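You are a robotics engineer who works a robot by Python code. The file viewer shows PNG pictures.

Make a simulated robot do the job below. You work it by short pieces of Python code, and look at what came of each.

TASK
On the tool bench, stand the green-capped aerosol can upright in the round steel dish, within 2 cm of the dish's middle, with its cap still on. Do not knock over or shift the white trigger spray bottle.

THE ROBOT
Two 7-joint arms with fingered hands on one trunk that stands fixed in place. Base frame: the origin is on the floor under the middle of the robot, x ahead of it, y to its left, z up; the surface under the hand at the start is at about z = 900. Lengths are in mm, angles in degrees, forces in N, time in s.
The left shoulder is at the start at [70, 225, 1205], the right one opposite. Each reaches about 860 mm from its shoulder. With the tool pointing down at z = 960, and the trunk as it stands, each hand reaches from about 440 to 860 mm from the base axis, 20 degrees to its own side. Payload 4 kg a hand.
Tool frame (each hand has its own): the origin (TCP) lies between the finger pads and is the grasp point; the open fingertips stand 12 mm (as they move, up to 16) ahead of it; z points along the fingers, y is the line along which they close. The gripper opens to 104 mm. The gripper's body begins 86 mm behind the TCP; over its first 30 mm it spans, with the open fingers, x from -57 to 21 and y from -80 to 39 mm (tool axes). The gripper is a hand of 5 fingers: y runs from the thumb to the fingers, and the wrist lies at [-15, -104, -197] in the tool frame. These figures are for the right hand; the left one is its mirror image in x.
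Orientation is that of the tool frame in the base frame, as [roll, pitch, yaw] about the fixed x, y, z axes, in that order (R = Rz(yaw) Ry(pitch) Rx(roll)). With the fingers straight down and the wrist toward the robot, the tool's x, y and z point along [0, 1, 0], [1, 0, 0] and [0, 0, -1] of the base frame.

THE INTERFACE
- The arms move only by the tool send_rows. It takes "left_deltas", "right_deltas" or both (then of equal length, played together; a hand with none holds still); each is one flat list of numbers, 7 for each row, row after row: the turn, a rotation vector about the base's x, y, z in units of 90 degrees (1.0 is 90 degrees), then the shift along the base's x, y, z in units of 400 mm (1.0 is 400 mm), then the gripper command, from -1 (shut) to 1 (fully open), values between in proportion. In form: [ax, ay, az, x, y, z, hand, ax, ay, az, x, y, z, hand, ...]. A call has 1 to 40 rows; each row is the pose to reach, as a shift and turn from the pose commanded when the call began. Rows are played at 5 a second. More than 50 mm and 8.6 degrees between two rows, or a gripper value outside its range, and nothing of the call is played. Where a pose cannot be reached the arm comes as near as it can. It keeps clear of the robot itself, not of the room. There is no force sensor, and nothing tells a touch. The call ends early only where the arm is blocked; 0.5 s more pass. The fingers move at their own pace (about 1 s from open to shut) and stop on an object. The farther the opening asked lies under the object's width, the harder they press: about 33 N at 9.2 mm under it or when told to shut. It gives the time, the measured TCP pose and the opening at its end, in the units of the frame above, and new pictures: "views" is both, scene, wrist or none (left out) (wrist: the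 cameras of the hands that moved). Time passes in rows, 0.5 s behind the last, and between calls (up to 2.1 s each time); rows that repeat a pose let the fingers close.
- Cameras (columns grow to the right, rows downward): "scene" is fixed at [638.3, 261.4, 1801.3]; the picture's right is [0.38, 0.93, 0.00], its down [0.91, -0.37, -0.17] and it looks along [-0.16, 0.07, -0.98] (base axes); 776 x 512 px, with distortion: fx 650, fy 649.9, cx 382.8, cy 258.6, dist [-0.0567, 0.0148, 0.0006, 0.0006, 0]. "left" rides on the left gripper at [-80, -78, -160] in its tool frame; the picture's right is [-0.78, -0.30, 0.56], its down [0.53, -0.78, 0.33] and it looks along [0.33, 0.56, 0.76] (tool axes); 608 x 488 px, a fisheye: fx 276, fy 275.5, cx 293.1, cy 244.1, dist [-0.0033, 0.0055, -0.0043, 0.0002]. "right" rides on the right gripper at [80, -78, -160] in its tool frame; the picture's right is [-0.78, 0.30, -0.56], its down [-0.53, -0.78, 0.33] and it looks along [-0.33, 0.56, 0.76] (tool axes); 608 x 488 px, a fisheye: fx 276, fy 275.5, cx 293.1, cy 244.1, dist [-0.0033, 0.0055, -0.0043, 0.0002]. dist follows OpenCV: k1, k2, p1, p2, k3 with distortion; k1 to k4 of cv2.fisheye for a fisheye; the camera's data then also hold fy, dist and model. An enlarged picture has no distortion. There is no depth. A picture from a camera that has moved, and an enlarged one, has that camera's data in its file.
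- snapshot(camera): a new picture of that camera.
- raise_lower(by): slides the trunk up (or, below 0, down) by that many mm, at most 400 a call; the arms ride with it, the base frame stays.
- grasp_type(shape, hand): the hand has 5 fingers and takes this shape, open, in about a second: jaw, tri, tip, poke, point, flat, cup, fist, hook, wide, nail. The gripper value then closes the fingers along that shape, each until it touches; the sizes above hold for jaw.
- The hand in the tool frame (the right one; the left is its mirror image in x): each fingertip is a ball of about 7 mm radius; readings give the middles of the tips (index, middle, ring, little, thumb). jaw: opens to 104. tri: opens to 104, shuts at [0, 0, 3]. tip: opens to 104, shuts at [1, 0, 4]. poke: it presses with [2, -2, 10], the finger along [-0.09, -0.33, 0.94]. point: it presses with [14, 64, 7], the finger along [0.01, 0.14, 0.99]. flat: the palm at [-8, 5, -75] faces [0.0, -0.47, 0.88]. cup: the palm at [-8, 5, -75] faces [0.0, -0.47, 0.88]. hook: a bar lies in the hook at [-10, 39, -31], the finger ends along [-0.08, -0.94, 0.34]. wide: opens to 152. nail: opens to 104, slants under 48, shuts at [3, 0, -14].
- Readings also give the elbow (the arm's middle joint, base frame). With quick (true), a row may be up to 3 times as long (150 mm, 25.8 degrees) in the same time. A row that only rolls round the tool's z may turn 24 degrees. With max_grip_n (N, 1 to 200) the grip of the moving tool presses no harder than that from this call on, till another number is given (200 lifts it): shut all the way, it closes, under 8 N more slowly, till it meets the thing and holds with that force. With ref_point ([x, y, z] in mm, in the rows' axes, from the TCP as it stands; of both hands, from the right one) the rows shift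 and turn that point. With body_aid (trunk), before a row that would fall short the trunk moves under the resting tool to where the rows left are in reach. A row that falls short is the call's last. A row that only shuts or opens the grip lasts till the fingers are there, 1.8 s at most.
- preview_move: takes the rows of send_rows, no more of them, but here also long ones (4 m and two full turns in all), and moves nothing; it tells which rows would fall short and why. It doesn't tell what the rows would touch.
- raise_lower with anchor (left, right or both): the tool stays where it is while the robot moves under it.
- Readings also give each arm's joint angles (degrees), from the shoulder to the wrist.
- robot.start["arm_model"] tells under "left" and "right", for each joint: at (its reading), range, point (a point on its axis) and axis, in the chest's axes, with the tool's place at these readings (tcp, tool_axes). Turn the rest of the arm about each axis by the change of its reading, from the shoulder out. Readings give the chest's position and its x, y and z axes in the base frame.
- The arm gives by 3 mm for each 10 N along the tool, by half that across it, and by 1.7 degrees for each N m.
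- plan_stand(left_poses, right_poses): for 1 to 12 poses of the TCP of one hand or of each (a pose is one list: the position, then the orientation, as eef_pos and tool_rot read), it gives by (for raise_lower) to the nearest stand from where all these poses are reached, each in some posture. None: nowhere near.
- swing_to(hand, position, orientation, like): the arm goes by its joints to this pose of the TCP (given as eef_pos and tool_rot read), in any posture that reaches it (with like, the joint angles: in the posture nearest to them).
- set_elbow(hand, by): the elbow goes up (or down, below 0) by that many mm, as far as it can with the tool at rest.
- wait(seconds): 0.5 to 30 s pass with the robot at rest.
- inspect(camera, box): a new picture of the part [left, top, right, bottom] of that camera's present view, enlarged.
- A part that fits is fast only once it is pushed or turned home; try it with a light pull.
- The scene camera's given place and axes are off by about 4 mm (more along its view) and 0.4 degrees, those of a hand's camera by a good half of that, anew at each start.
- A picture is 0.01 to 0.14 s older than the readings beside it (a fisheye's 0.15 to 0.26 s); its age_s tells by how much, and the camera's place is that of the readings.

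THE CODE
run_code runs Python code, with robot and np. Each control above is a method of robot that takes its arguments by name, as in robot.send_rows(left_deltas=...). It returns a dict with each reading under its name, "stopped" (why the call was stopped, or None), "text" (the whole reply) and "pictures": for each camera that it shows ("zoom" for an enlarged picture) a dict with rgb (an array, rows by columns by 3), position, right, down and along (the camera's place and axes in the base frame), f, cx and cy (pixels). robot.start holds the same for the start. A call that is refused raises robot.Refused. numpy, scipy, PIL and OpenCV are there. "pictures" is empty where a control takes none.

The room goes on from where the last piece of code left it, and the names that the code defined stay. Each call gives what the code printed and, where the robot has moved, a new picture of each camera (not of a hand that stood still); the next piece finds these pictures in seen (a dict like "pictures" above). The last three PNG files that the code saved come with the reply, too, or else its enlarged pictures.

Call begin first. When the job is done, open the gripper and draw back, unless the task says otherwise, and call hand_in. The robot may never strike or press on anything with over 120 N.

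Request:
begin()

```text
The code runs in /workdir/runs/start0.
time_s: 0.0
left_eef_pos: [405.4, 420.4, 1220.1]
left_tool_rot: [180.0, -0.1, 89.9]
left_grip_width: 103.9
left_shape: jaw
left_fingertips: [[-6.7, 57.6, 2.7], [11.3, 59.1, 4.2], [28.2, 59.6, -0.5], [42.9, 56.2, -19.3], [-0.9, -59.1, 2.1]]
left_joint angles: [9.3, 92.4, 31.9, 114.9, 93.6, -92.9, 26.2]
left_elbow: [82.7, 554.6, 1230.1]
right_eef_pos: [510.0, 72.7, 1176.0]
right_tool_rot: [180.0, -0.1, 90.0]
right_grip_width: 103.7
right_shape: jaw
right_fingertips: [[6.0, 58.1, 2.6], [-11.3, 58.5, 4.2], [-28.0, 59.4, -0.2], [-43.0, 56.8, -18.8], [0.0, -58.9, 2.4]]
right_joint angles: [115.5, 7.7, -88.7, 92.8, -101.4, 90.3, -95.1]
right_elbow: [367.1, -250.0, 1348.6]
trunk travel left (down, up): [-700.0, 240.0]
chest position: [0.1, 0.2, 1204.6]
chest axes: [[1.0, 0.0, -0.0002], [0.0, 1.0, -0.0002], [0.0002, 0.0002, 1.0]]
at 0 s; pictures: scene, right, left
```

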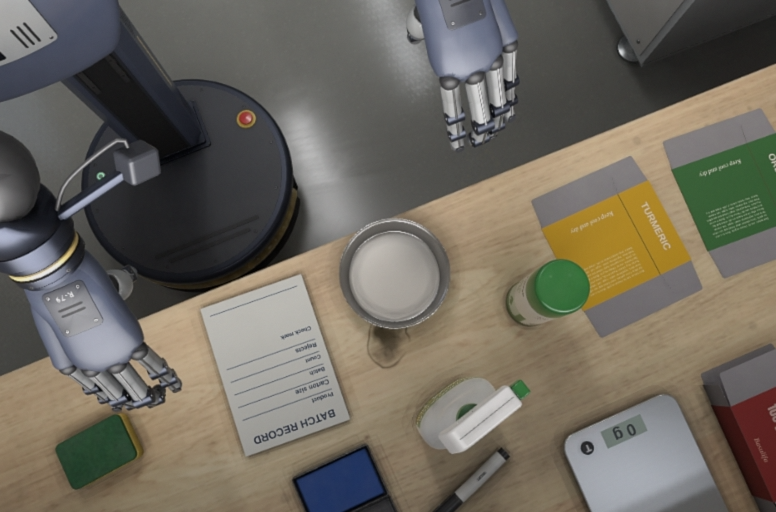

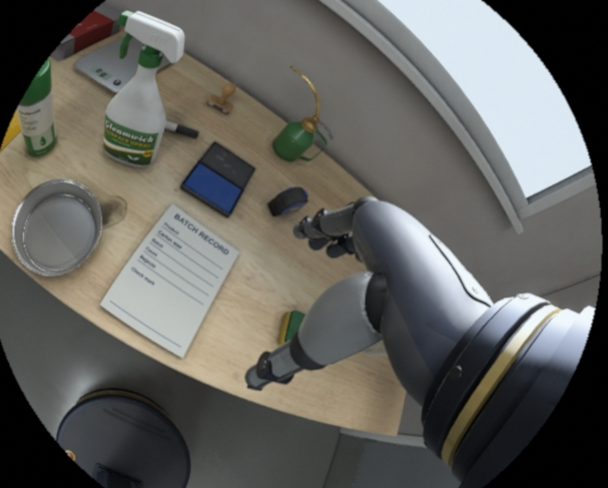

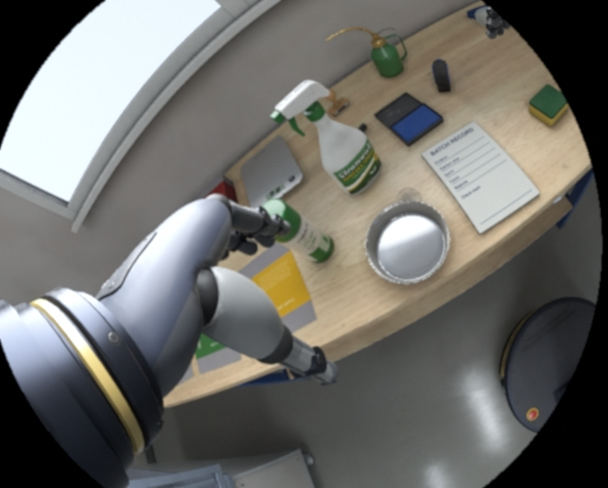

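```python
import numpy as np, cv2
from PIL import Image
st=robot.start
print(st.keys())
for k,v in st['pictures'].items():
    print(k,{a:(b if a!='rgb' else b.shape) for a,b in v.items()})
print(st['arm_model'])
z1=robot.inspect(camera='scene',box=[480,230,620,350])
z2=robot.inspect(camera='scene',box=[320,200,480,380])
z3=robot.inspect(camera='left',box=[240,160,470,300])
for z in (z1,z2,z3):
    print(z['text']); print({a:(b if a!='rgb' else b.shape) for a,b in z['pictures']['zoom'].items()})
```

```text
dict_keys(['stopped', 'text', 'time_s', 'left_eef_pos', 'left_tool_rot', 'left_grip_width', 'left_shape', 'left_fingertips', 'left_joint angles', 'left_elbow', 'right_eef_pos', 'right_tool_rot', 'right_grip_width', 'right_shape', 'right_fingertips', 'right_joint angles', 'right_elbow', 'trunk travel left (down, up)', 'chest position', 'chest axes', 'pictures', 'arm_model'])
scene {'position': array([ 638.3,  261.4, 1801.3]), 'right': array([0.3778, 0.9259, 0.    ]), 'down': array([ 0.912 , -0.3722, -0.1725]), 'along': array([-0.1597,  0.0652, -0.985 ]), 'f': 650.0, 'cx': 382.8, 'cy': 258.6, 'fy': 649.9, 'dist': array([-0.0567,  0.0148,  0.0006,  0.0006,  0.    ]), 'model': 'radial', 'age_s': 0.096, 'rgb': (512, 776, 3)}
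right {'position': array([ 431.8,  153.1, 1336.6]), 'right': array([ 0.2948, -0.7768,  0.5564]), 'down': array([-0.7772, -0.5337, -0.3334]), 'along': array([ 0.556 , -0.3342, -0.761 ]), 'f': 276.0, 'cx': 293.1, 'cy': 244.1, 'fy': 275.5, 'dist': array([-0.0033,  0.0055, -0.0043,  0.0002]), 'model': 'fisheye', 'age_s': 0.184, 'rgb': (488, 608, 3)}
left {'position': array([ 328.1,  342.3, 1379.6]), 'right': array([-0.2973, -0.7747, -0.5581]), 'down': array([-0.7762,  0.5365, -0.3313]), 'along': array([ 0.556 ,  0.3347, -0.7608]), 'f': 276.0, 'cx': 293.1, 'cy': 244.1, 'fy': 275.5, 'dist': array([-0.0033,  0.0055, -0.0043,  0.0002]), 'model': 'fisheye', 'age_s': 0.197, 'rgb': (488, 608, 3)}
{'left': {'at': [9.31, 92.35, 31.89, 114.93, 93.64, -92.91, 26.18], 'range': [[-66.0, 170.0], [-23.0, 147.0], [-147.0, 147.0], [2.0, 144.0], [-164.0, 164.0], [-115.0, 115.0], [-172.0, 172.0]], 'point': [[69.8, 154.7, 0.1], [69.8, 224.7, 0.1], [69.1, 323.7, 4.2], [82.7, 554.0, 26.7], [156.8, 528.2, 90.5], [301.3, 435.3, 212.8], [334.4, 435.3, 168.9]], 'axis': [[0.0, -1.0, -0.0002], [0.9868, 0.0, 0.162], [0.0066, -0.9991, -0.0407], [0.6587, 0.035, -0.7516], [-0.6851, 0.4409, -0.5799], [-0.3523, -0.8973, -0.266], [-0.602, -0.0003, 0.7985]], 'slides': [False, False, False, False, False, False, False], 'tcp': [405.8, 420.4, 15.6], 'tool_axes': [[0.0, 1.0, 0.0004], [1.0, 0.0, 0.0003], [0.0003, 0.0004, -1.0]]}, 'right': {'at': [115.53, 7.74, -88.66, 92.77, -101.35, 90.33, -95.11], 'range': [[-66.0, 170.0], [-23.0, 147.0], [-147.0, 147.0], [2.0, 144.0], [-164.0, 164.0], [-115.0, 115.0], [-172.0, 172.0]], 'point': [[69.8, -155.3, 0.0], [69.8, -225.3, 0.0], [158.3, -238.6, 42.3], [367.1, -249.9, 142.6], [391.8, -152.8, 157.0], [406.1, 57.1, 169.3], [439.2, 57.1, 125.4]], 'axis': [[0.0, -1.0, -0.0002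], [0.4311, 0.0002, -0.9023], [0.8941, -0.1347, 0.4272], [-0.4338, -0.0233, 0.9007], [0.068, 0.996, 0.0585], [-0.7955, 0.0896, -0.5994], [0.6018, 0.0001, -0.7987]], 'slides': [False, False, False, False, False, False, False], 'tcp': [510.6, 72.1, -27.9], 'tool_axes': [[0.0004, 1.0, 0.0004], [1.0, -0.0004, 0.0], [0.0, 0.0004, -1.0]]}}
4.24 times; it has an f, cx and cy of its own
{'position': array([ 638.3,  261.4, 1801.3]), 'right': array([0.3778, 0.9259, 0.    ]), 'down': array([ 0.912 , -0.3722, -0.1725]), 'along': array([-0.1597,  0.0652, -0.985 ]), 'f': 2758.7, 'cx': -325.8, 'cy': 122.2, 'age_s': 0.096, 'rgb': (513, 776, 3)}
2.84 times; it has an f, cx and cy of its own
{'position': array([ 638.3,  261.4, 1801.3]), 'right': array([0.3778, 0.9259, 0.    ]), 'down': array([ 0.912 , -0.3722, -0.1725]), 'along': array([-0.1597,  0.0652, -0.985 ]), 'f': 1848.1, 'cx': 339.0, 'cy': 166.9, 'age_s': 0.096, 'rgb': (513, 776, 3)}
2.25 times; it has an f, cx and cy of its own
{'position': array([ 328.1,  342.3, 1379.6]), 'right': array([-0.2973, -0.7747, -0.5581]), 'down': array([-0.7762,  0.5365, -0.3313]), 'along': array([ 0.556 ,  0.3347, -0.7608]), 'f': 621.8, 'cx': 124.9, 'cy': 344.1, 'age_s': 0.197, 'rgb': (608, 608, 3)}
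at 0 s; pictures: 002_zoom.png, 003_zoom.png, 004_zoom.png
```

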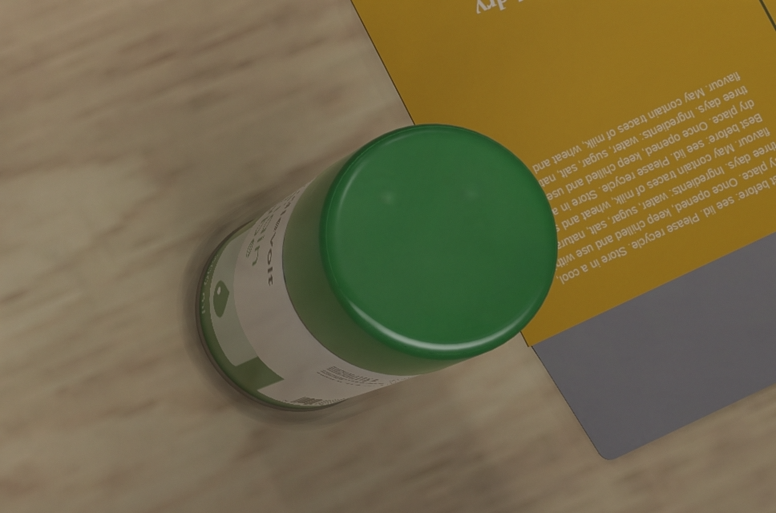

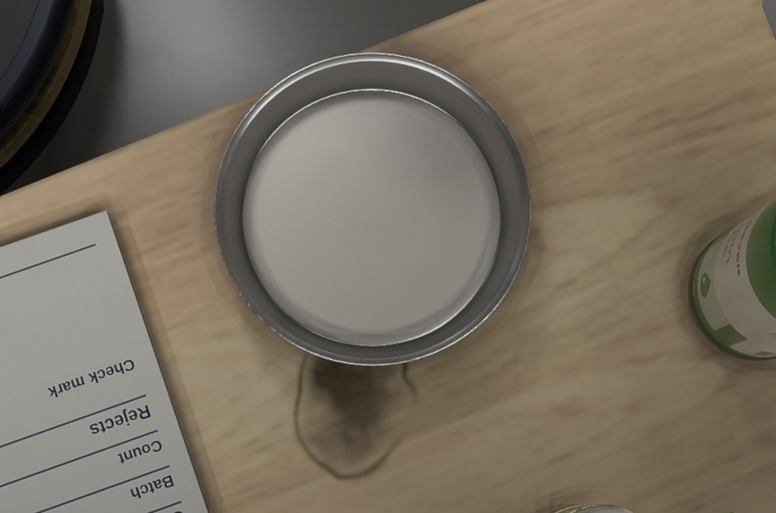

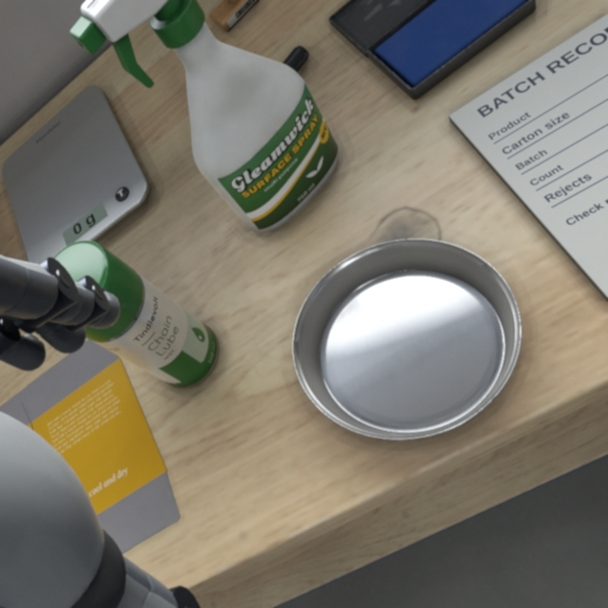

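```python
def ray(p,u,v):
    K=np.array([[p['f'],0,p['cx']],[0,p.get('fy',p['f']),p['cy']],[0,0,1.]])
    pt=np.array([[[u,v]]],float)
    m=p.get('model')
    if m=='fisheye': x,y=cv2.fisheye.undistortPoints(pt,K,np.array(p['dist']))[0,0]
    elif m=='radial': x,y=cv2.undistortPoints(pt,K,np.array(p['dist']))[0,0]
    else: x,y=(u-p['cx'])/p['f'],(v-p['cy'])/p['f']
    d=x*p['right']+y*p['down']+p['along']
    return np.array(p['position']),d/np.linalg.norm(d)
def onz(p,u,v,z):
    o,d=ray(p,u,v); return o+d*(z-o[2])/d[2]
def tri(*rs):
    A=np.zeros((3,3));b=np.zeros(3)
    for o,d in rs:
        M=np.eye(3)-np.outer(d,d);A+=M;b+=M@o
    x=np.linalg.solve(A,b)
    return x,[round(float(np.linalg.norm(np.cross(x-o,d))),1) for o,d in rs]
def proj(p,X):
    X=np.atleast_2d(X)-p['position']
    c=np.stack([X@p['right'],X@p['down'],X@p['along']],1)
    K=np.array([[p['f'],0,p['cx']],[0,p.get('fy',p['f']),p['cy']],[0,0,1.]])
    m=p.get('model')
    if m=='fisheye': return cv2.fisheye.projectPoints(c[None],np.zeros(3),np.zeros(3),K,np.array(p['dist']))[0].reshape(-1,2)
    if m=='radial': return cv2.projectPoints(c,np.zeros(3),np.zeros(3),K,np.array(p['dist']))[0].reshape(-1,2)
    return np.stack([c[:,0]/c[:,2]*p['f']+p['cx'],c[:,1]/c[:,2]*p['f']+p['cy']],1)
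np.set_printoptions(precision=1,suppress=True)
Z1,Z2,Z3=[z['pictures']['zoom'] for z in (z1,z2,z3)]
S0,R0,L0=[st['pictures'][k] for k in ('scene','right','left')]
print('paper corner', tri(ray(Z2,106,212),ray(L0,481,233),ray(R0,101,306)))
print('paper corner2', tri(ray(S0,350,420),ray(Z3,450,116),ray(R0,172,203)))
print('paper corner3', tri(ray(S0,247,455),ray(L0,475,123),ray(R0,239,252)))
print('yellow corner', tri(ray(Z1,527,346),ray(Z3,121,359)))
print('dish floor',tri(ray(Z2,371,217),ray(Z3,413,350)))
print('dish rim',tri(ray(Z2,373,209),ray(Z3,407,339)))
print('cap top',tri(ray(Z1,440,238),ray(Z3,80,272)))
z4=robot.inspect(camera='right',box=[0,40,200,290]); Z4=z4['pictures']['zoom']
z5=robot.inspect(camera='scene',box=[400,350,560,480]); Z5=z5['pictures']['zoom']
```

```text
paper corner (array([466.8, 211.1, 897.5]), [5.6, 4.0, 5.9])
paper corner2 (array([679.3, 202.6, 899.5]), [6.7, 2.8, 5.5])
paper corner3 (array([672.1,  52.2, 893.2]), [3.4, 1.5, 2.7])
yellow corner (array([665.3, 556.7, 901. ]), [5.6, 5.6])
dish floor (array([521.5, 329.8, 896.8]), [3.5, 3.5])
dish rim (array([521.3, 329.9, 921.2]), [2.9, 2.9])
cap top (array([ 625.9,  487.3, 1075. ]), [1.5, 1.5])
at 0 s; pictures: 005_zoom.png, 006_zoom.png
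```

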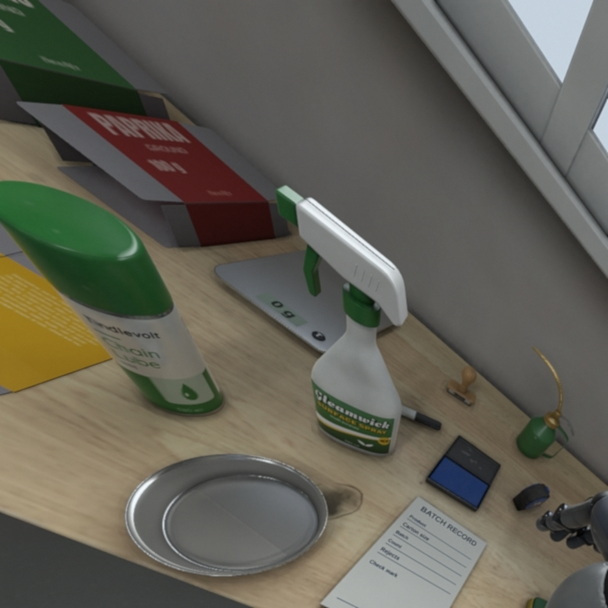

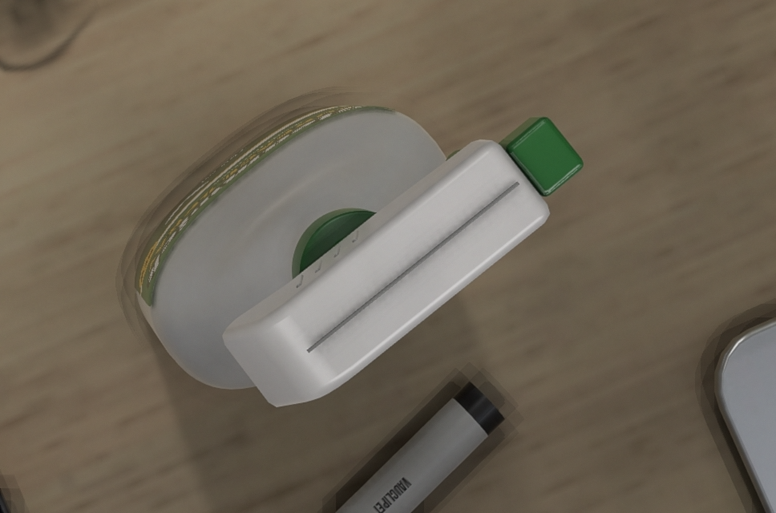

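```python
from scipy.optimize import least_squares
def fitc(P):
    P=np.array(P)[:,:2]
    r=least_squares(lambda x:np.linalg.norm(P-x[:2],axis=1)-x[2],[*P.mean(0),30]); return r.x, np.abs(r.fun).max()
print('nozzle',tri(ray(Z5,550,155),ray(Z4,288,193),ray(Z3,80,28)))
print('head back',tri(ray(Z5,308,351),ray(Z4,394,267)))
print('head front',tri(ray(Z5,518,183),ray(Z4,307,201)))
for z in (895,900,905):
    print(z,'can base',fitc([onz(Z1,u,v,z) for u,v in [(197,300),(203,270),(222,240),(206,345),(240,388),(290,409),(320,408)]]),
      fitc([onz(Z3,u,v,z) for u,v in [(217,345),(211,330),(214,362),(200,380),(180,387)]]),
      fitc([onz(Z4,u,v,z) for u,v in [(223,400),(215,411),(190,417),(165,412),(148,401)]]))
for z in (1065,1075,1085):
    print(z,'cap',fitc([onz(Z1,u,v,z) for u,v in [(320,230),(345,160),(430,124),(520,160),(557,245),(525,328),(450,358),(360,322)]]))
for z in (920,925,930,935):
    print(z,'rim',fitc([onz(Z2,u,v,z) for u,v in [(215,210),(372,53),(531,205),(372,365),(260,98),(484,97),(485,319),(262,322)]]),
      fitc([onz(Z3,u,v,z) for u,v in [(292,345),(410,238),(522,325),(400,439),(330,270),(490,265),(480,410),(325,413)]]),
      fitc([onz(Z4,u,v,z) for u,v in [(125,512),(220,454),(328,510),(225,575),(160,470),(290,467),(160,560),(300,556)]]))
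print('bottle base',[onz(Z4,u,v,898) for u,v in [(320,432),(350,449),(390,455)]],[onz(Z3,u,v,898) for u,v in [(255,232),(300,212),(338,165)]])
```

```text
nozzle (array([ 701.9,  385. , 1165.5]), [6.1, 4.1, 3.2])
head back (array([ 722.2,  309.2, 1167.7]), [4.5, 4.5])
head front (array([ 704.6,  372. , 1168.6]), [4.2, 4.2])
895 can base (array([626.6, 488.6,  33.4]), np.float64(0.14482619738283375)) (array([632.9, 500.4,  33.2]), np.float64(0.2180837427064546)) (array([619.7, 497.2,  31.9]), np.float64(1.1339092339109875))
900 can base (array([626.7, 487.3,  33.3]), np.float64(0.14402720034688343)) (array([629.7, 498.8,  32.8]), np.float64(0.2158336010546691)) (array([617.6, 493.3,  31.5]), np.float64(1.121070588119391))
905 can base (array([626.8, 486.1,  33.1]), np.float64(0.14322820321029894)) (array([626.6, 497.1,  32.5]), np.float64(0.21358345928889833)) (array([615.4, 489.4,  31.2]), np.float64(1.1082319420525195))
1065 cap (array([626.3, 488.4,  31.9]), np.float64(0.6582728504210174))
1075 cap (array([626.4, 485.3,  31.5]), np.float64(0.6493325701883457))
1085 cap (array([626.6, 482.2,  31. ]), np.float64(0.640392289906444))
920 rim (array([519.5, 327.4,  76.4]), np.float64(0.507309518129091)) (array([530.3, 337. ,  78.5]), np.float64(0.5682245541077151)) (array([518.7, 342.9,  78.8]), np.float64(0.9453766114155258))
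925 rim (array([520.2, 327. ,  75.9]), np.float64(0.5044313297437668)) (array([528.1, 337. ,  77.6]), np.float64(0.5620428247128046)) (array([517.6, 340.6,  77.8]), np.float64(0.9340302764451138))
930 rim (array([520.9, 326.7,  75.5]), np.float64(0.5015531404116444)) (array([525.9, 337.1,  76.8]), np.float64(0.5558610958147341)) (array([516.6, 338.3,  76.9]), np.float64(0.9226839423595834))
935 rim (array([521.5, 326.3,  75.1]), np.float64(0.4986749525993588)) (array([523.7, 337.1,  75.9]), np.float64(0.5496793662501887)) (array([515.6, 336.1,  75.9]), np.float64(0.9113376066718217))
bottle base [array([680. , 374.9, 898. ]), array([683.1, 330.5, 898. ]), array([716.7, 283.7, 898. ])] [array([701.3, 387. , 898. ]), array([690.2, 343.8, 898. ]), array([709.1, 294.3, 898. ])]
at 0 s; pictures: none, as the robot has not moved
```

```python
from scipy.spatial.transform import Rotation as Rot
def oncyl(p,u,v,c,r):
    o,d=ray(p,u,v); a=d[:2]@d[:2]; e=o[:2]-c; b=2*e@d[:2]; cc=e@e-r*r
    D=b*b-4*a*cc
    return o+d*(-b-np.sqrt(max(D,0)))/(2*a)
print('cap low edge',oncyl(Z4,130,318,np.array([618,493]),33),oncyl(Z3,143,305,np.array([630,498]),33),oncyl(Z1,290,295,np.array([626.6,487.3]),33))
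print('bench edge',[onz(S0,u,v,900) for u,v in [(0,375),(300,255),(776,65)]])
def Rside(yaw,pitch):
    z=np.array([np.cos(np.radians(pitch)),0,-np.sin(np.radians(pitch))]); y=np.array([0,1.,0]); x=np.cross(y,z)
    return Rot.from_euler('z',yaw,degrees=True)*Rot.from_matrix(np.stack([x,y,z],1))
def eul(R): return R.as_euler('xyz',degrees=True)
def pose(r,h='left'): return np.array(r[h+'_eef_pos'],float),Rot.from_euler('xyz',r[h+'_tool_rot'],degrees=True)
def mkrows(p0,R0,wps,g,step=25,astep=5):
    rows=[];pp,RR=p0,R0
    for p,R in wps:
        p=np.array(p,float)
        rv=(R*RR.inv()).as_rotvec()
        n=int(max(1,np.ceil(np.linalg.norm(p-pp)/step),np.ceil(np.degrees(np.linalg.norm(rv))/astep)))
        for i in range(1,n+1):
            t=i/n
            Ri=Rot.from_rotvec(rv*t)*RR
            rows+=list((Ri*R0.inv()).as_rotvec()/(np.pi/2))+list((pp+(p-pp)*t-p0)/400)+[g]
        pp,RR=p,R
    return [float(x) for x in rows]
cp,cR=pose(st)
for yaw in (-20,-10,0):
    R=Rside(yaw,15); zt=R.as_matrix()[:,2]
    G=np.array([625,495,995.])
    pre=G-120*zt
    rows=mkrows(cp,cR,[(pre+[0,0,120],R),(pre,R),(G,R),(G+[0,0,70],R),([521,335,1065],R),([521,335,997],R),(np.array([521,335,997])-100*zt,R)],1,45,8)
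    print(yaw,eul(R),len(rows)//7)
    try: print(robot.preview_move(left_deltas=rows)['text'])
    except robot.Refused as e: print('ref',e)
```

```text
cap low edge [ 600.8  464.8 1028.9] [ 608.3  473.2 1024.2] [ 624.1  454.4 1028.1]
bench edge [array([ 442.9, -234.9,  900. ]), array([443.3, 214.9, 900. ]), array([440.9, 988.4, 900. ])]
-20 [180.  75. 160.] 31
left hand would fall short: row 31 (row 31: joint 4 at its end (1 is at the shoulder); short by 9.0 mm and 0.0 degrees; the last pose is in reach with the trunk moved by 50.0 mm; with body_aid the robot looks for a place from which the rows are in reach)
left fingertips at the last pose, as now bent (base frame): [[455.0, 421.0, 1028.0], [452.0, 423.0, 1011.0], [444.0, 427.0, 996.0], [423.0, 432.0, 986.0], [412.0, 312.0, 1023.0]]
-10 [180.  75. 170.] 32
left hand would fall short: row 32 (row 32: joint 4 at its end (1 is at the shoulder); short by 30.0 mm and 0.0 degrees; the last pose is in reach with the trunk moved by 50.0 mm; with body_aid the robot looks for a place from which the rows are in reach)
left fingertips at the last pose, as now bent (base frame): [[441.0, 408.0, 1028.0], [438.0, 410.0, 1011.0], [430.0, 412.0, 996.0], [407.0, 413.0, 986.0], [418.0, 294.0, 1023.0]]
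0 [180.  75. 180.] 32
left hand would fall short: row 32 (row 32: joint 4 at its end (1 is at the shoulder); short by 25.0 mm and 0.0 degrees; the last pose is in reach with the trunk moved by 50.0 mm; with body_aid the robot looks for a place from which the rows are in reach)
left fingertips at the last pose, as now bent (base frame): [[429.0, 393.0, 1028.0], [426.0, 394.0, 1011.0], [418.0, 395.0, 996.0], [396.0, 392.0, 986.0], [427.0, 276.0, 1023.0]]
at 0 s; pictures: scene
```

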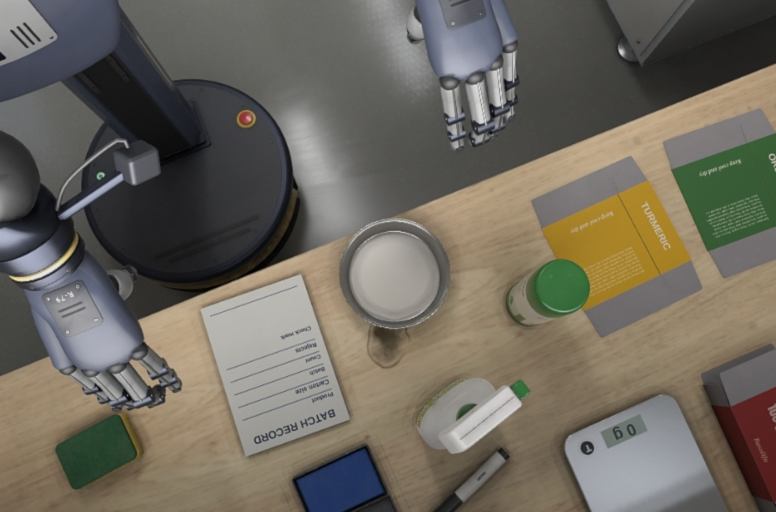

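```python
r=robot.raise_lower(by=100); print(r['text'])
cp,cR=pose(r)
for yaw in (-20,-10,0):
    R=Rside(yaw,15); zt=R.as_matrix()[:,2]
    G=np.array([625,495,995.])
    pre=G-120*zt
    rows=mkrows(cp,cR,[(pre+[0,0,120],R),(pre,R),(G,R),(G+[0,0,70],R),([521,335,1065],R),([521,335,997],R),(np.array([521,335,997])-100*zt,R),(np.array([521,335,1150])-100*zt,R)],1,45,8)
    print(yaw,eul(R),len(rows)//7)
    try: print(robot.preview_move(left_deltas=rows)['text'])
    except robot.Refused as e: print('ref',e)
```

```text
time_s: 1.8
left_eef_pos: [406.2, 421.6, 1319.0]
left_tool_rot: [180.0, -0.1, 89.9]
left_grip_width: 103.9
left_shape: jaw
left_fingertips: [[-6.7, 57.6, 2.7], [11.3, 59.1, 4.2], [28.2, 59.6, -0.5], [42.9, 56.2, -19.3], [-0.9, -59.1, 2.1]]
left_joint angles: [9.0, 92.2, 32.2, 115.0, 93.5, -93.0, 26.2]
left_elbow: [81.6, 557.5, 1331.2]
right_eef_pos: [510.2, 72.6, 1276.6]
right_tool_rot: [-179.9, -0.1, 90.0]
right_grip_width: 103.7
right_shape: jaw
right_fingertips: [[6.0, 58.1, 2.6], [-11.3, 58.5, 4.2], [-28.0, 59.4, -0.2], [-43.0, 56.8, -18.8], [0.0, -58.9, 2.4]]
right_joint angles: [115.3, 7.7, -88.6, 92.8, -101.5, 90.4, -95.1]
right_elbow: [368.2, -249.8, 1445.9]
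trunk travel left (down, up): [-800.0, 140.0]
chest position: [-0.1, 0.3, 1305.5]
chest axes: [[1.0, 0.0, -0.0006], [0.0, 1.0, -0.0005], [0.0006, 0.0005, 1.0]]
-20 [180.  75. 160.] 35
left hand would fall short: row 34, 35 (row 34: joint 4 at its end (1 is at the shoulder); short by 27.0 mm and 0.0 degrees; the last pose is in reach with the trunk moved by 100.0 mm; with body_aid the robot looks for a place from which the rows are in reach)
left fingertips at the last pose, as now bent (base frame): [[454.0, 420.0, 1182.0], [451.0, 422.0, 1165.0], [444.0, 426.0, 1150.0], [422.0, 431.0, 1140.0], [412.0, 311.0, 1177.0]]
-10 [180.  75. 170.] 36
left hand would fall short: row 34, 35, 36 (row 34: joint 4 at its end (1 is at the shoulder); short by 11.0 mm and 0.0 degrees; the last pose is in reach with the trunk moved by 100.0 mm; with body_aid the robot looks for a place from which the rows are in reach)
left fingertips at the last pose, as now bent (base frame): [[440.0, 407.0, 1182.0], [437.0, 409.0, 1165.0], [429.0, 411.0, 1150.0], [407.0, 412.0, 1140.0], [417.0, 292.0, 1177.0]]
0 [180.  75. 180.] 36
left hand would fall short: row 34, 35, 36 (row 34: joint 4 at its end (1 is at the shoulder); short by 9.0 mm and 0.0 degrees; the last pose is in reach with the trunk moved by 100.0 mm; with body_aid the robot looks for a place from which the rows are in reach)
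left fingertips at the last pose, as now bent (base frame): [[429.0, 392.0, 1182.0], [425.0, 393.0, 1165.0], [417.0, 394.0, 1150.0], [395.0, 391.0, 1140.0], [426.0, 275.0, 1177.0]]
at 2 s; pictures: scene, right, left
```

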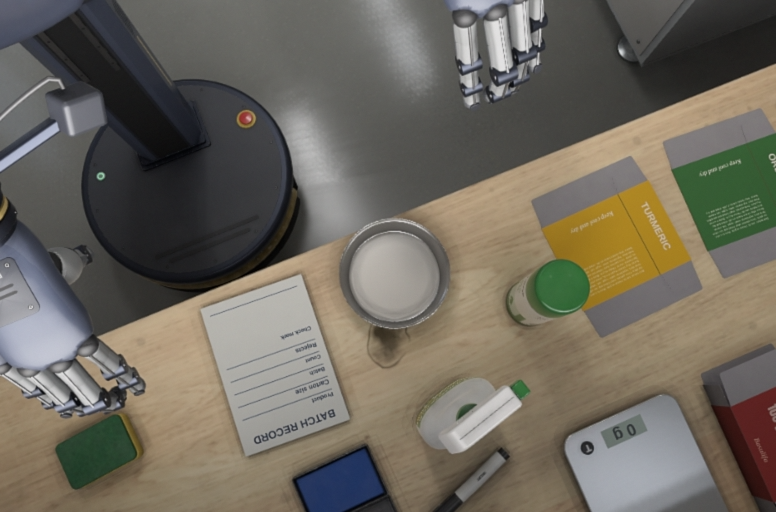

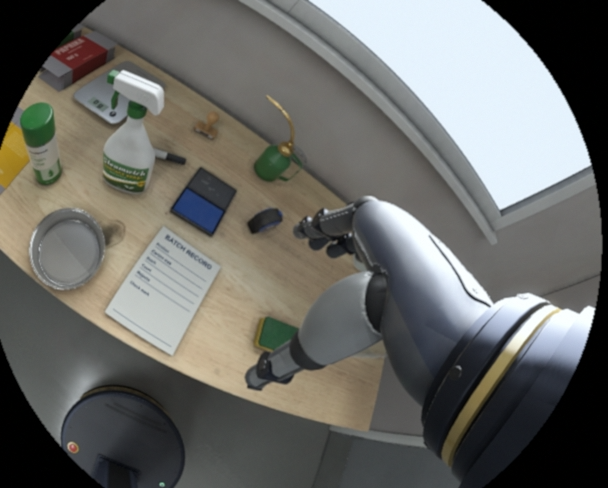

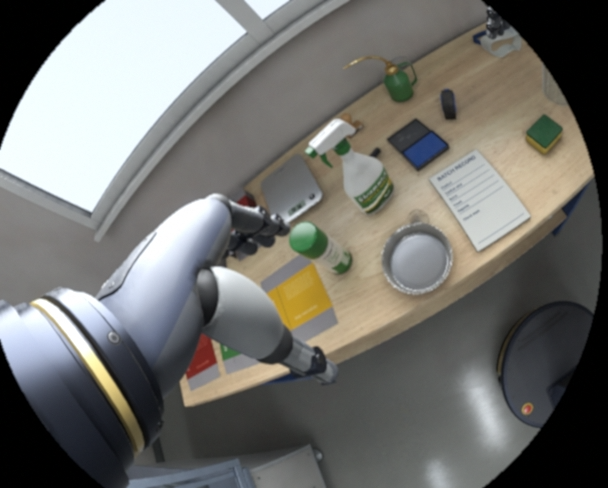

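```python
def go(wps,g,step=25,astep=5,hold=1,**kw):
    global r,cp,cR
    rows=mkrows(cp,cR,wps,g,step,astep)
    rows+=rows[-7:]*hold
    r=robot.send_rows(left_deltas=rows,**kw)
    cp,cR=np.array(wps[-1][0],float),wps[-1][1]
    print('stopped',r['stopped'])
    for k in ('left_eef_pos','left_tool_rot','left_grip_width','left_fingertips','left_joint angles','left_elbow'): print(k,r[k])
    return r
RG=Rside(-10,15); zt=RG.as_matrix()[:,2]
G=np.array([625,495,995.])
pre=G-120*zt
go([(pre+[-10,0,100],RG)],1,25,5)
print(cp)
```

```text
stopped None
left_eef_pos [500.0, 513.7, 1125.9]
left_tool_rot [-180.0, 75.0, 169.8]
left_grip_width 103.9
left_fingertips [[-6.7, 57.6, 2.7], [11.3, 59.1, 4.2], [28.2, 59.6, -0.5], [42.9, 56.2, -19.3], [-0.9, -59.1, 2.1]]
left_joint angles [0.6, 9.7, 41.4, 122.6, 19.4, -51.7, 72.4]
left_elbow [89.6, 292.5, 982.2]
[ 500.8  515.1 1126.1]
at 7 s; pictures: scene, left
```

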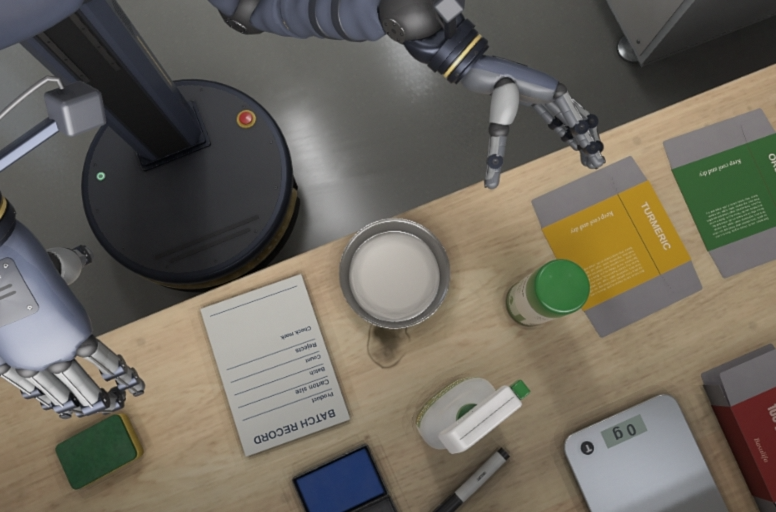

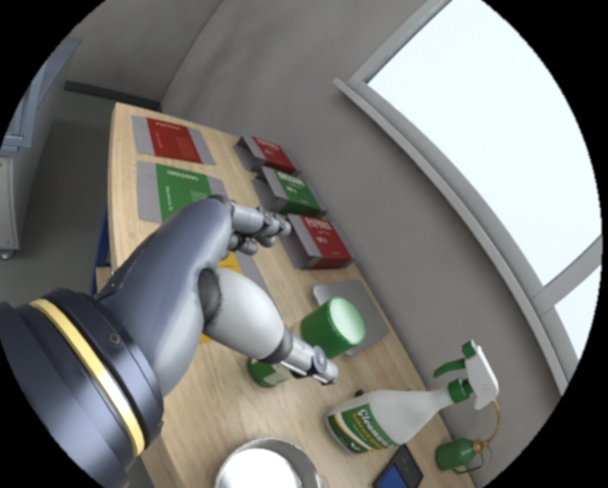

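```python
go([(pre,RG)],1,20,5)
za=robot.inspect(camera='scene',box=[440,140,640,350]); ZA=za['pictures']['zoom']
zb=robot.inspect(camera='left',box=[220,170,420,400]); ZB=zb['pictures']['zoom']
p,R=pose(r)
tips=p+R.apply(np.array(r['left_fingertips']))
print(tips); print(proj(ZA,tips)); print(proj(ZB,tips))
def circ(c,rad,z,n=72):
    a=np.linspace(0,2*np.pi,n); return np.stack([c[0]+rad*np.cos(a),c[1]+rad*np.sin(a),np.full(n,z)],1)
def draw(p,sets,name):
    im=np.ascontiguousarray(p['rgb']).copy()
    for X in sets:
        for u,v in proj(p,X): cv2.circle(im,(int(round(u)),int(round(v))),1,(255,0,0),-1)
    Image.fromarray(im).save(name)
cs=[circ([625,495],33,z) for z in (900,1026,1075)]
draw(ZA,cs+[tips],'a.png');draw(ZB,cs+[tips],'b.png')
```

```text
stopped None
left_eef_pos [510.0, 514.1, 1027.2]
left_tool_rot [179.6, 74.9, 169.4]
left_grip_width 103.9
left_fingertips [[-6.7, 57.6, 2.7], [11.3, 59.1, 4.2], [28.2, 59.6, -0.5], [42.9, 56.2, -19.3], [-0.9, -59.1, 2.1]]
left_joint angles [-8.9, 11.3, 33.5, 110.1, 15.0, -30.1, 80.8]
left_elbow [36.1, 302.5, 985.4]
[[ 524.5  570.  1033.1]
 [ 521.6  572.1 1015.3]
 [ 512.9  574.2 1000.2]
 [ 490.6  574.8  990.9]
 [ 501.7  455.5 1027.4]]
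[[484.6 119.6]
 [475.5 122.7]
 [463.7 114.4]
 [442.   81.8]
 [257.4 165. ]]
[[206.3 146.2]
 [171.  171.2]
 [129.8 189.9]
 [ 67.5 202.1]
 [313.5 490.4]]
at 8 s; pictures: scene, left, a.png, b.png
```

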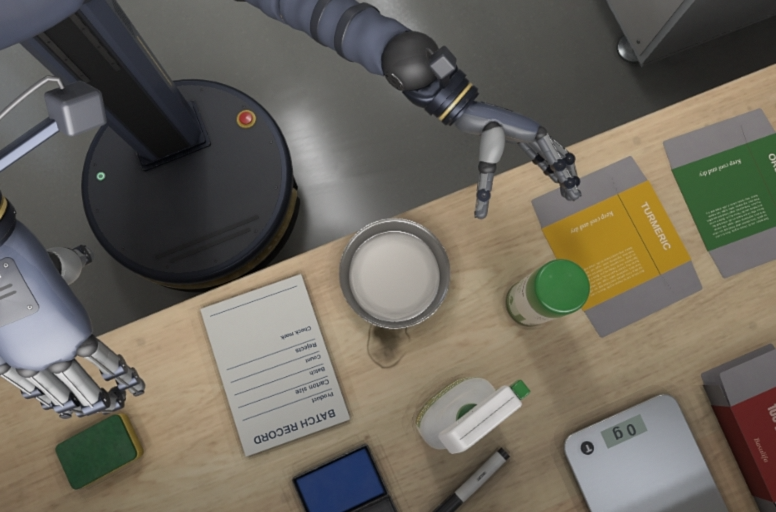

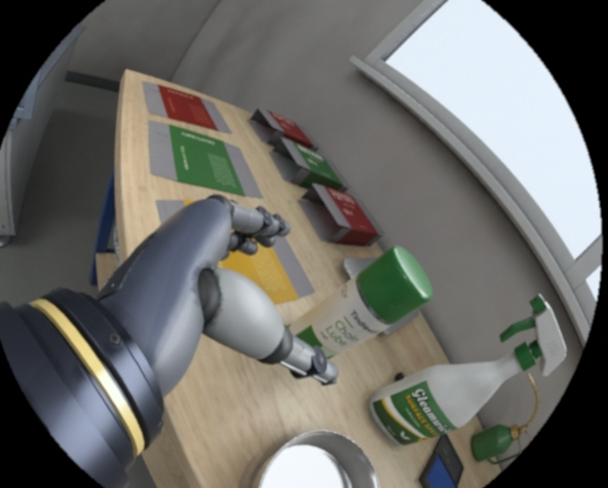

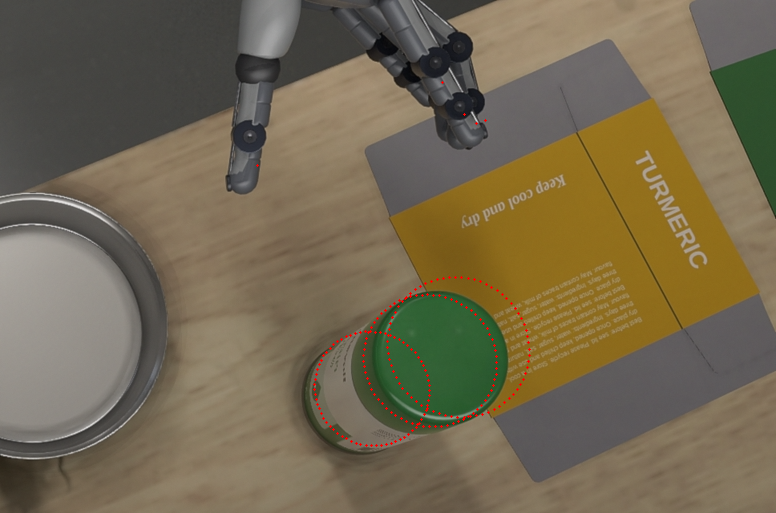

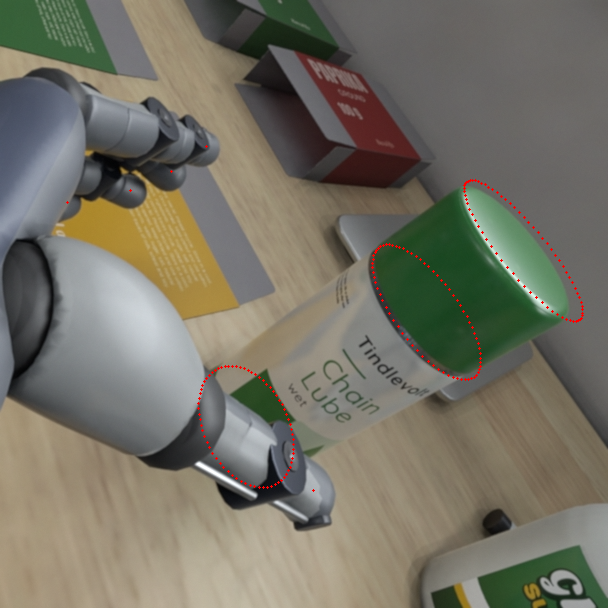

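```python
G=np.array([628.5,496,993.])
go([(G,RG)],1,12,5)
za=robot.inspect(camera='scene',box=[440,180,640,380]); ZA=za['pictures']['zoom']
zb=robot.inspect(camera='right',box=[0,70,150,220]); ZB=zb['pictures']['zoom']
```

```text
stopped None
left_eef_pos [627.1, 493.9, 993.1]
left_tool_rot [179.6, 74.9, 169.4]
left_grip_width 103.9
left_fingertips [[-6.7, 57.6, 2.7], [11.3, 59.1, 4.2], [28.2, 59.6, -0.5], [42.9, 56.2, -19.3], [-0.9, -59.1, 2.1]]
left_joint angles [10.7, 7.4, 28.2, 88.6, 4.0, -23.5, 78.1]
left_elbow [147.5, 275.5, 990.5]
at 11 s; pictures: scene, left, 023_zoom.png, 024_zoom.png
```

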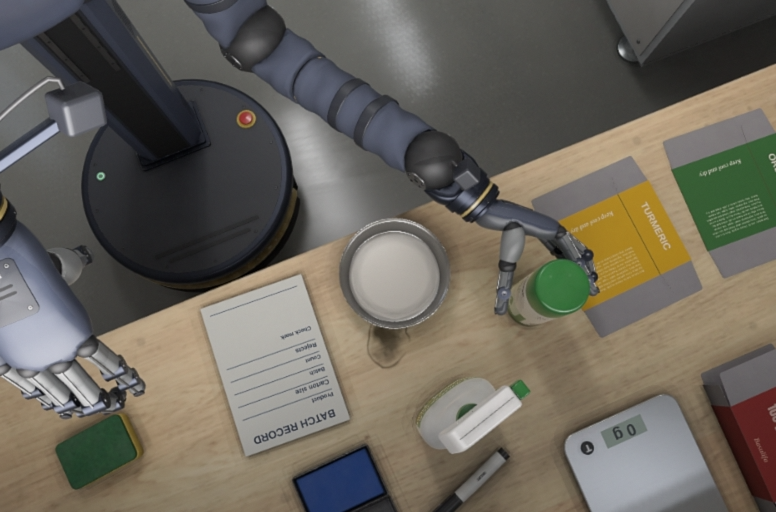

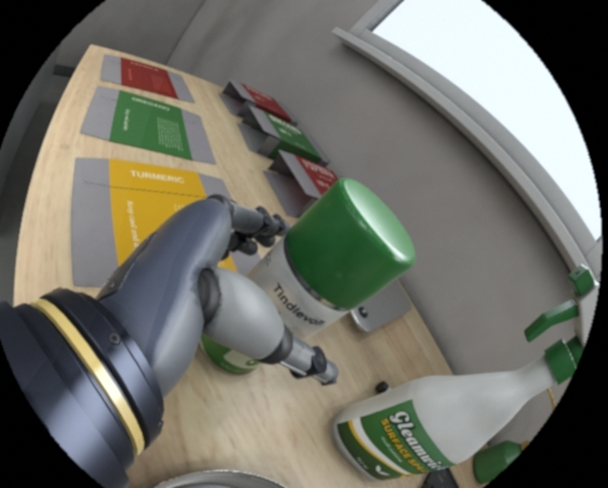

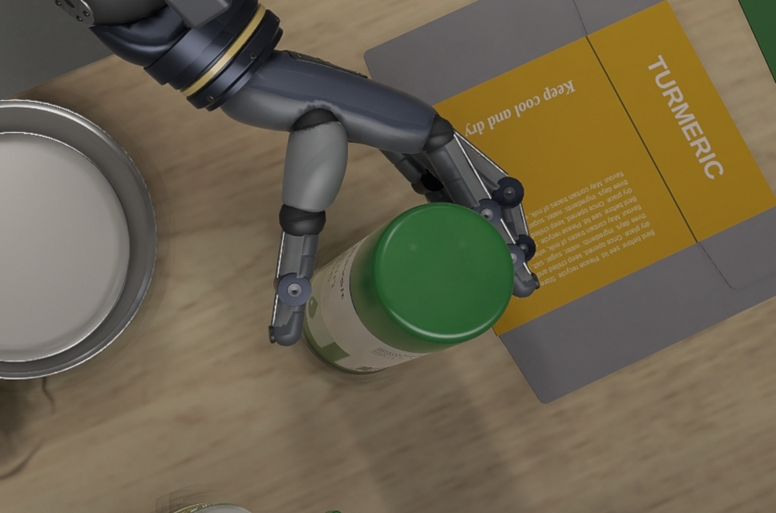

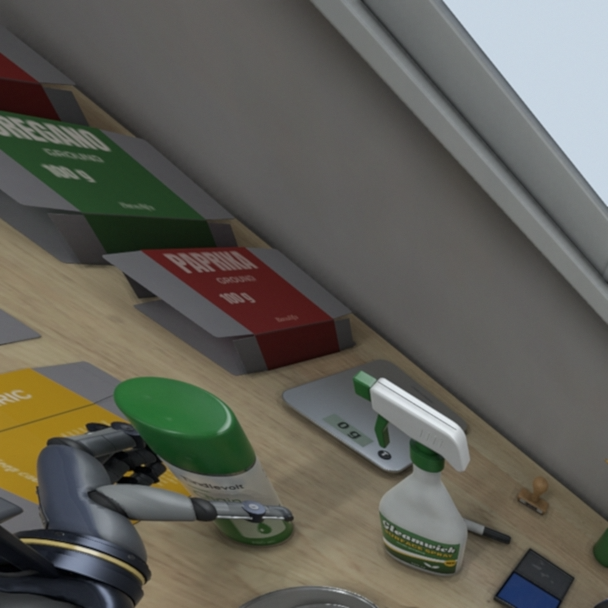

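```python
rows=[]
for g in (0.8,0.65,0.5,0.4,0.3,0.2,0.1,0,-0.2,-0.5,-1,-1): rows+=[0,0,0,0,0,0,g]
r=robot.send_rows(left_deltas=rows,max_grip_n=25); print(r['text'])
za=robot.inspect(camera='scene',box=[440,180,640,380]); ZA=za['pictures']['zoom']
zb=robot.inspect(camera='left',box=[190,160,430,400]); ZB=zb['pictures']['zoom']
```

```text
time_s: 15.5
left_eef_pos: [627.2, 494.1, 993.2]
left_tool_rot: [178.9, 74.9, 168.6]
left_grip_width: 54.1
left_shape: jaw
left_fingertips: [[-5.8, 36.7, 3.1], [11.7, 39.1, 4.2], [28.5, 40.1, 0.8], [42.0, 35.0, -12.1], [-0.4, -33.7, 3.7]]
left_joint angles: [10.7, 7.5, 28.2, 88.6, 4.0, -23.4, 78.0]
left_elbow: [147.5, 275.5, 990.5]
right_eef_pos: [512.6, 72.2, 1276.5]
right_tool_rot: [180.0, -0.1, 90.0]
right_grip_width: 103.7
right_shape: jaw
right_fingertips: [[6.0, 58.1, 2.6], [-11.3, 58.5, 4.2], [-28.0, 59.4, -0.2], [-43.0, 56.8, -18.8], [0.0, -58.9, 2.4]]
right_joint angles: [115.5, 7.7, -88.5, 92.7, -101.4, 90.4, -95.2]
right_elbow: [369.1, -248.6, 1448.2]
left joints allow a turn about the tool's z of: [310.0, -190.0]
trunk travel left (down, up): [-800.0, 140.0]
chest position: [0.9, -0.3, 1304.0]
chest axes: [[1.0, 0.0001, -0.0003], [-0.0001, 1.0, -0.0002], [0.0003, 0.0002, 1.0]]
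at 16 s; pictures: scene, left, 027_zoom.png, 028_zoom.png
```

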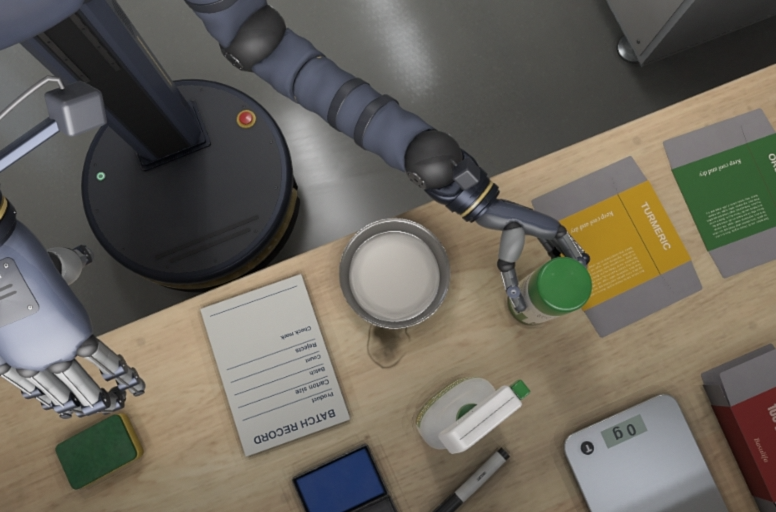

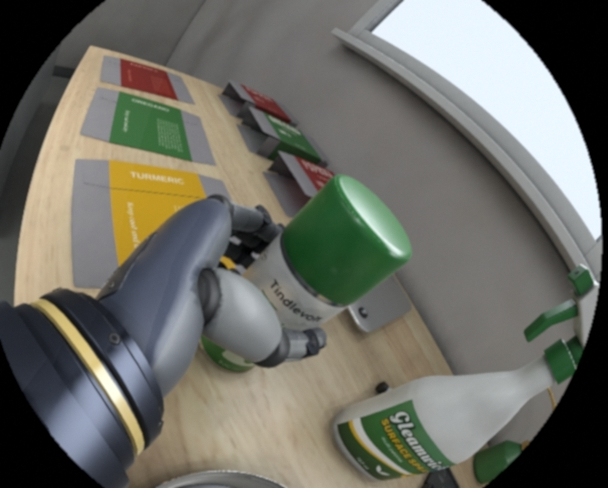

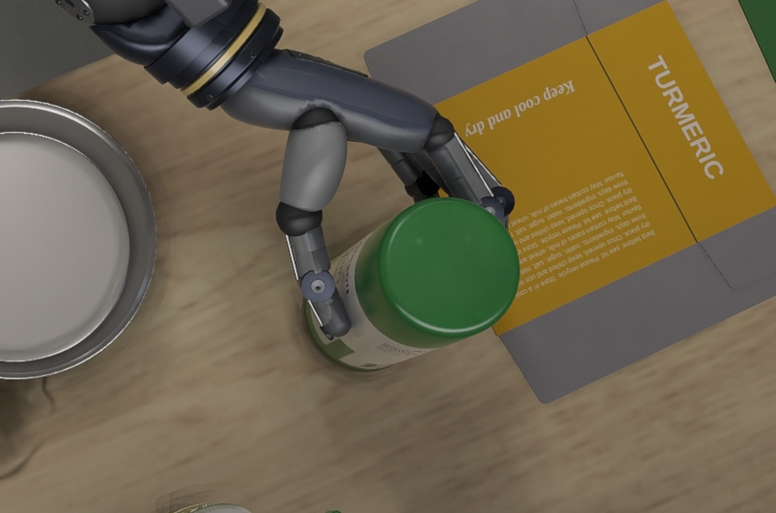

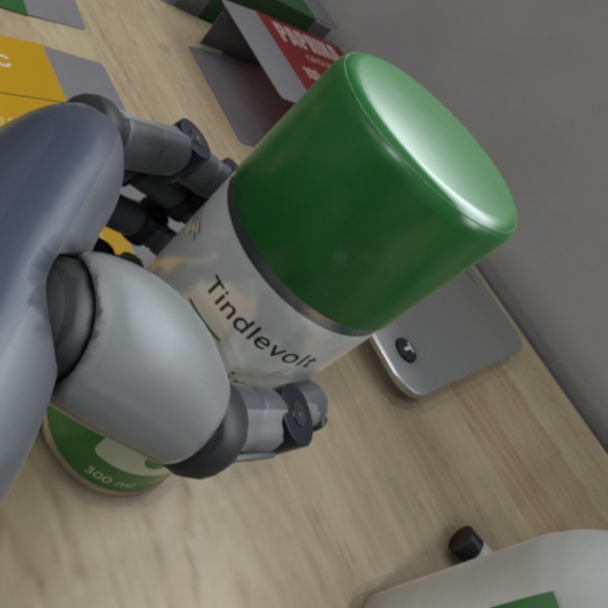

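```python
ZBg=ZB
go([(G+[0,0,75],RG)],-1,8,5)
za=robot.inspect(camera='scene',box=[440,180,640,380]); ZA=za['pictures']['zoom']
zb=robot.inspect(camera='left',box=[190,160,430,400]); ZB=zb['pictures']['zoom']
zc=robot.inspect(camera='right',box=[0,70,150,220]); ZC=zc['pictures']['zoom']
```

```text
stopped None
left_eef_pos [627.3, 494.6, 1069.2]
left_tool_rot [179.9, 75.1, 170.1]
left_grip_width 53.6
left_fingertips [[-5.0, 37.6, 3.1], [11.7, 39.1, 4.2], [27.8, 38.6, 0.2], [43.7, 33.7, -12.4], [-0.4, -33.7, 3.7]]
left_joint angles [11.6, 13.4, 23.8, 98.5, -0.7, -36.6, 89.0]
left_elbow [150.7, 307.5, 994.1]
at 18 s; pictures: scene, left, 031_zoom.png, 032_zoom.png, 033_zoom.png
```

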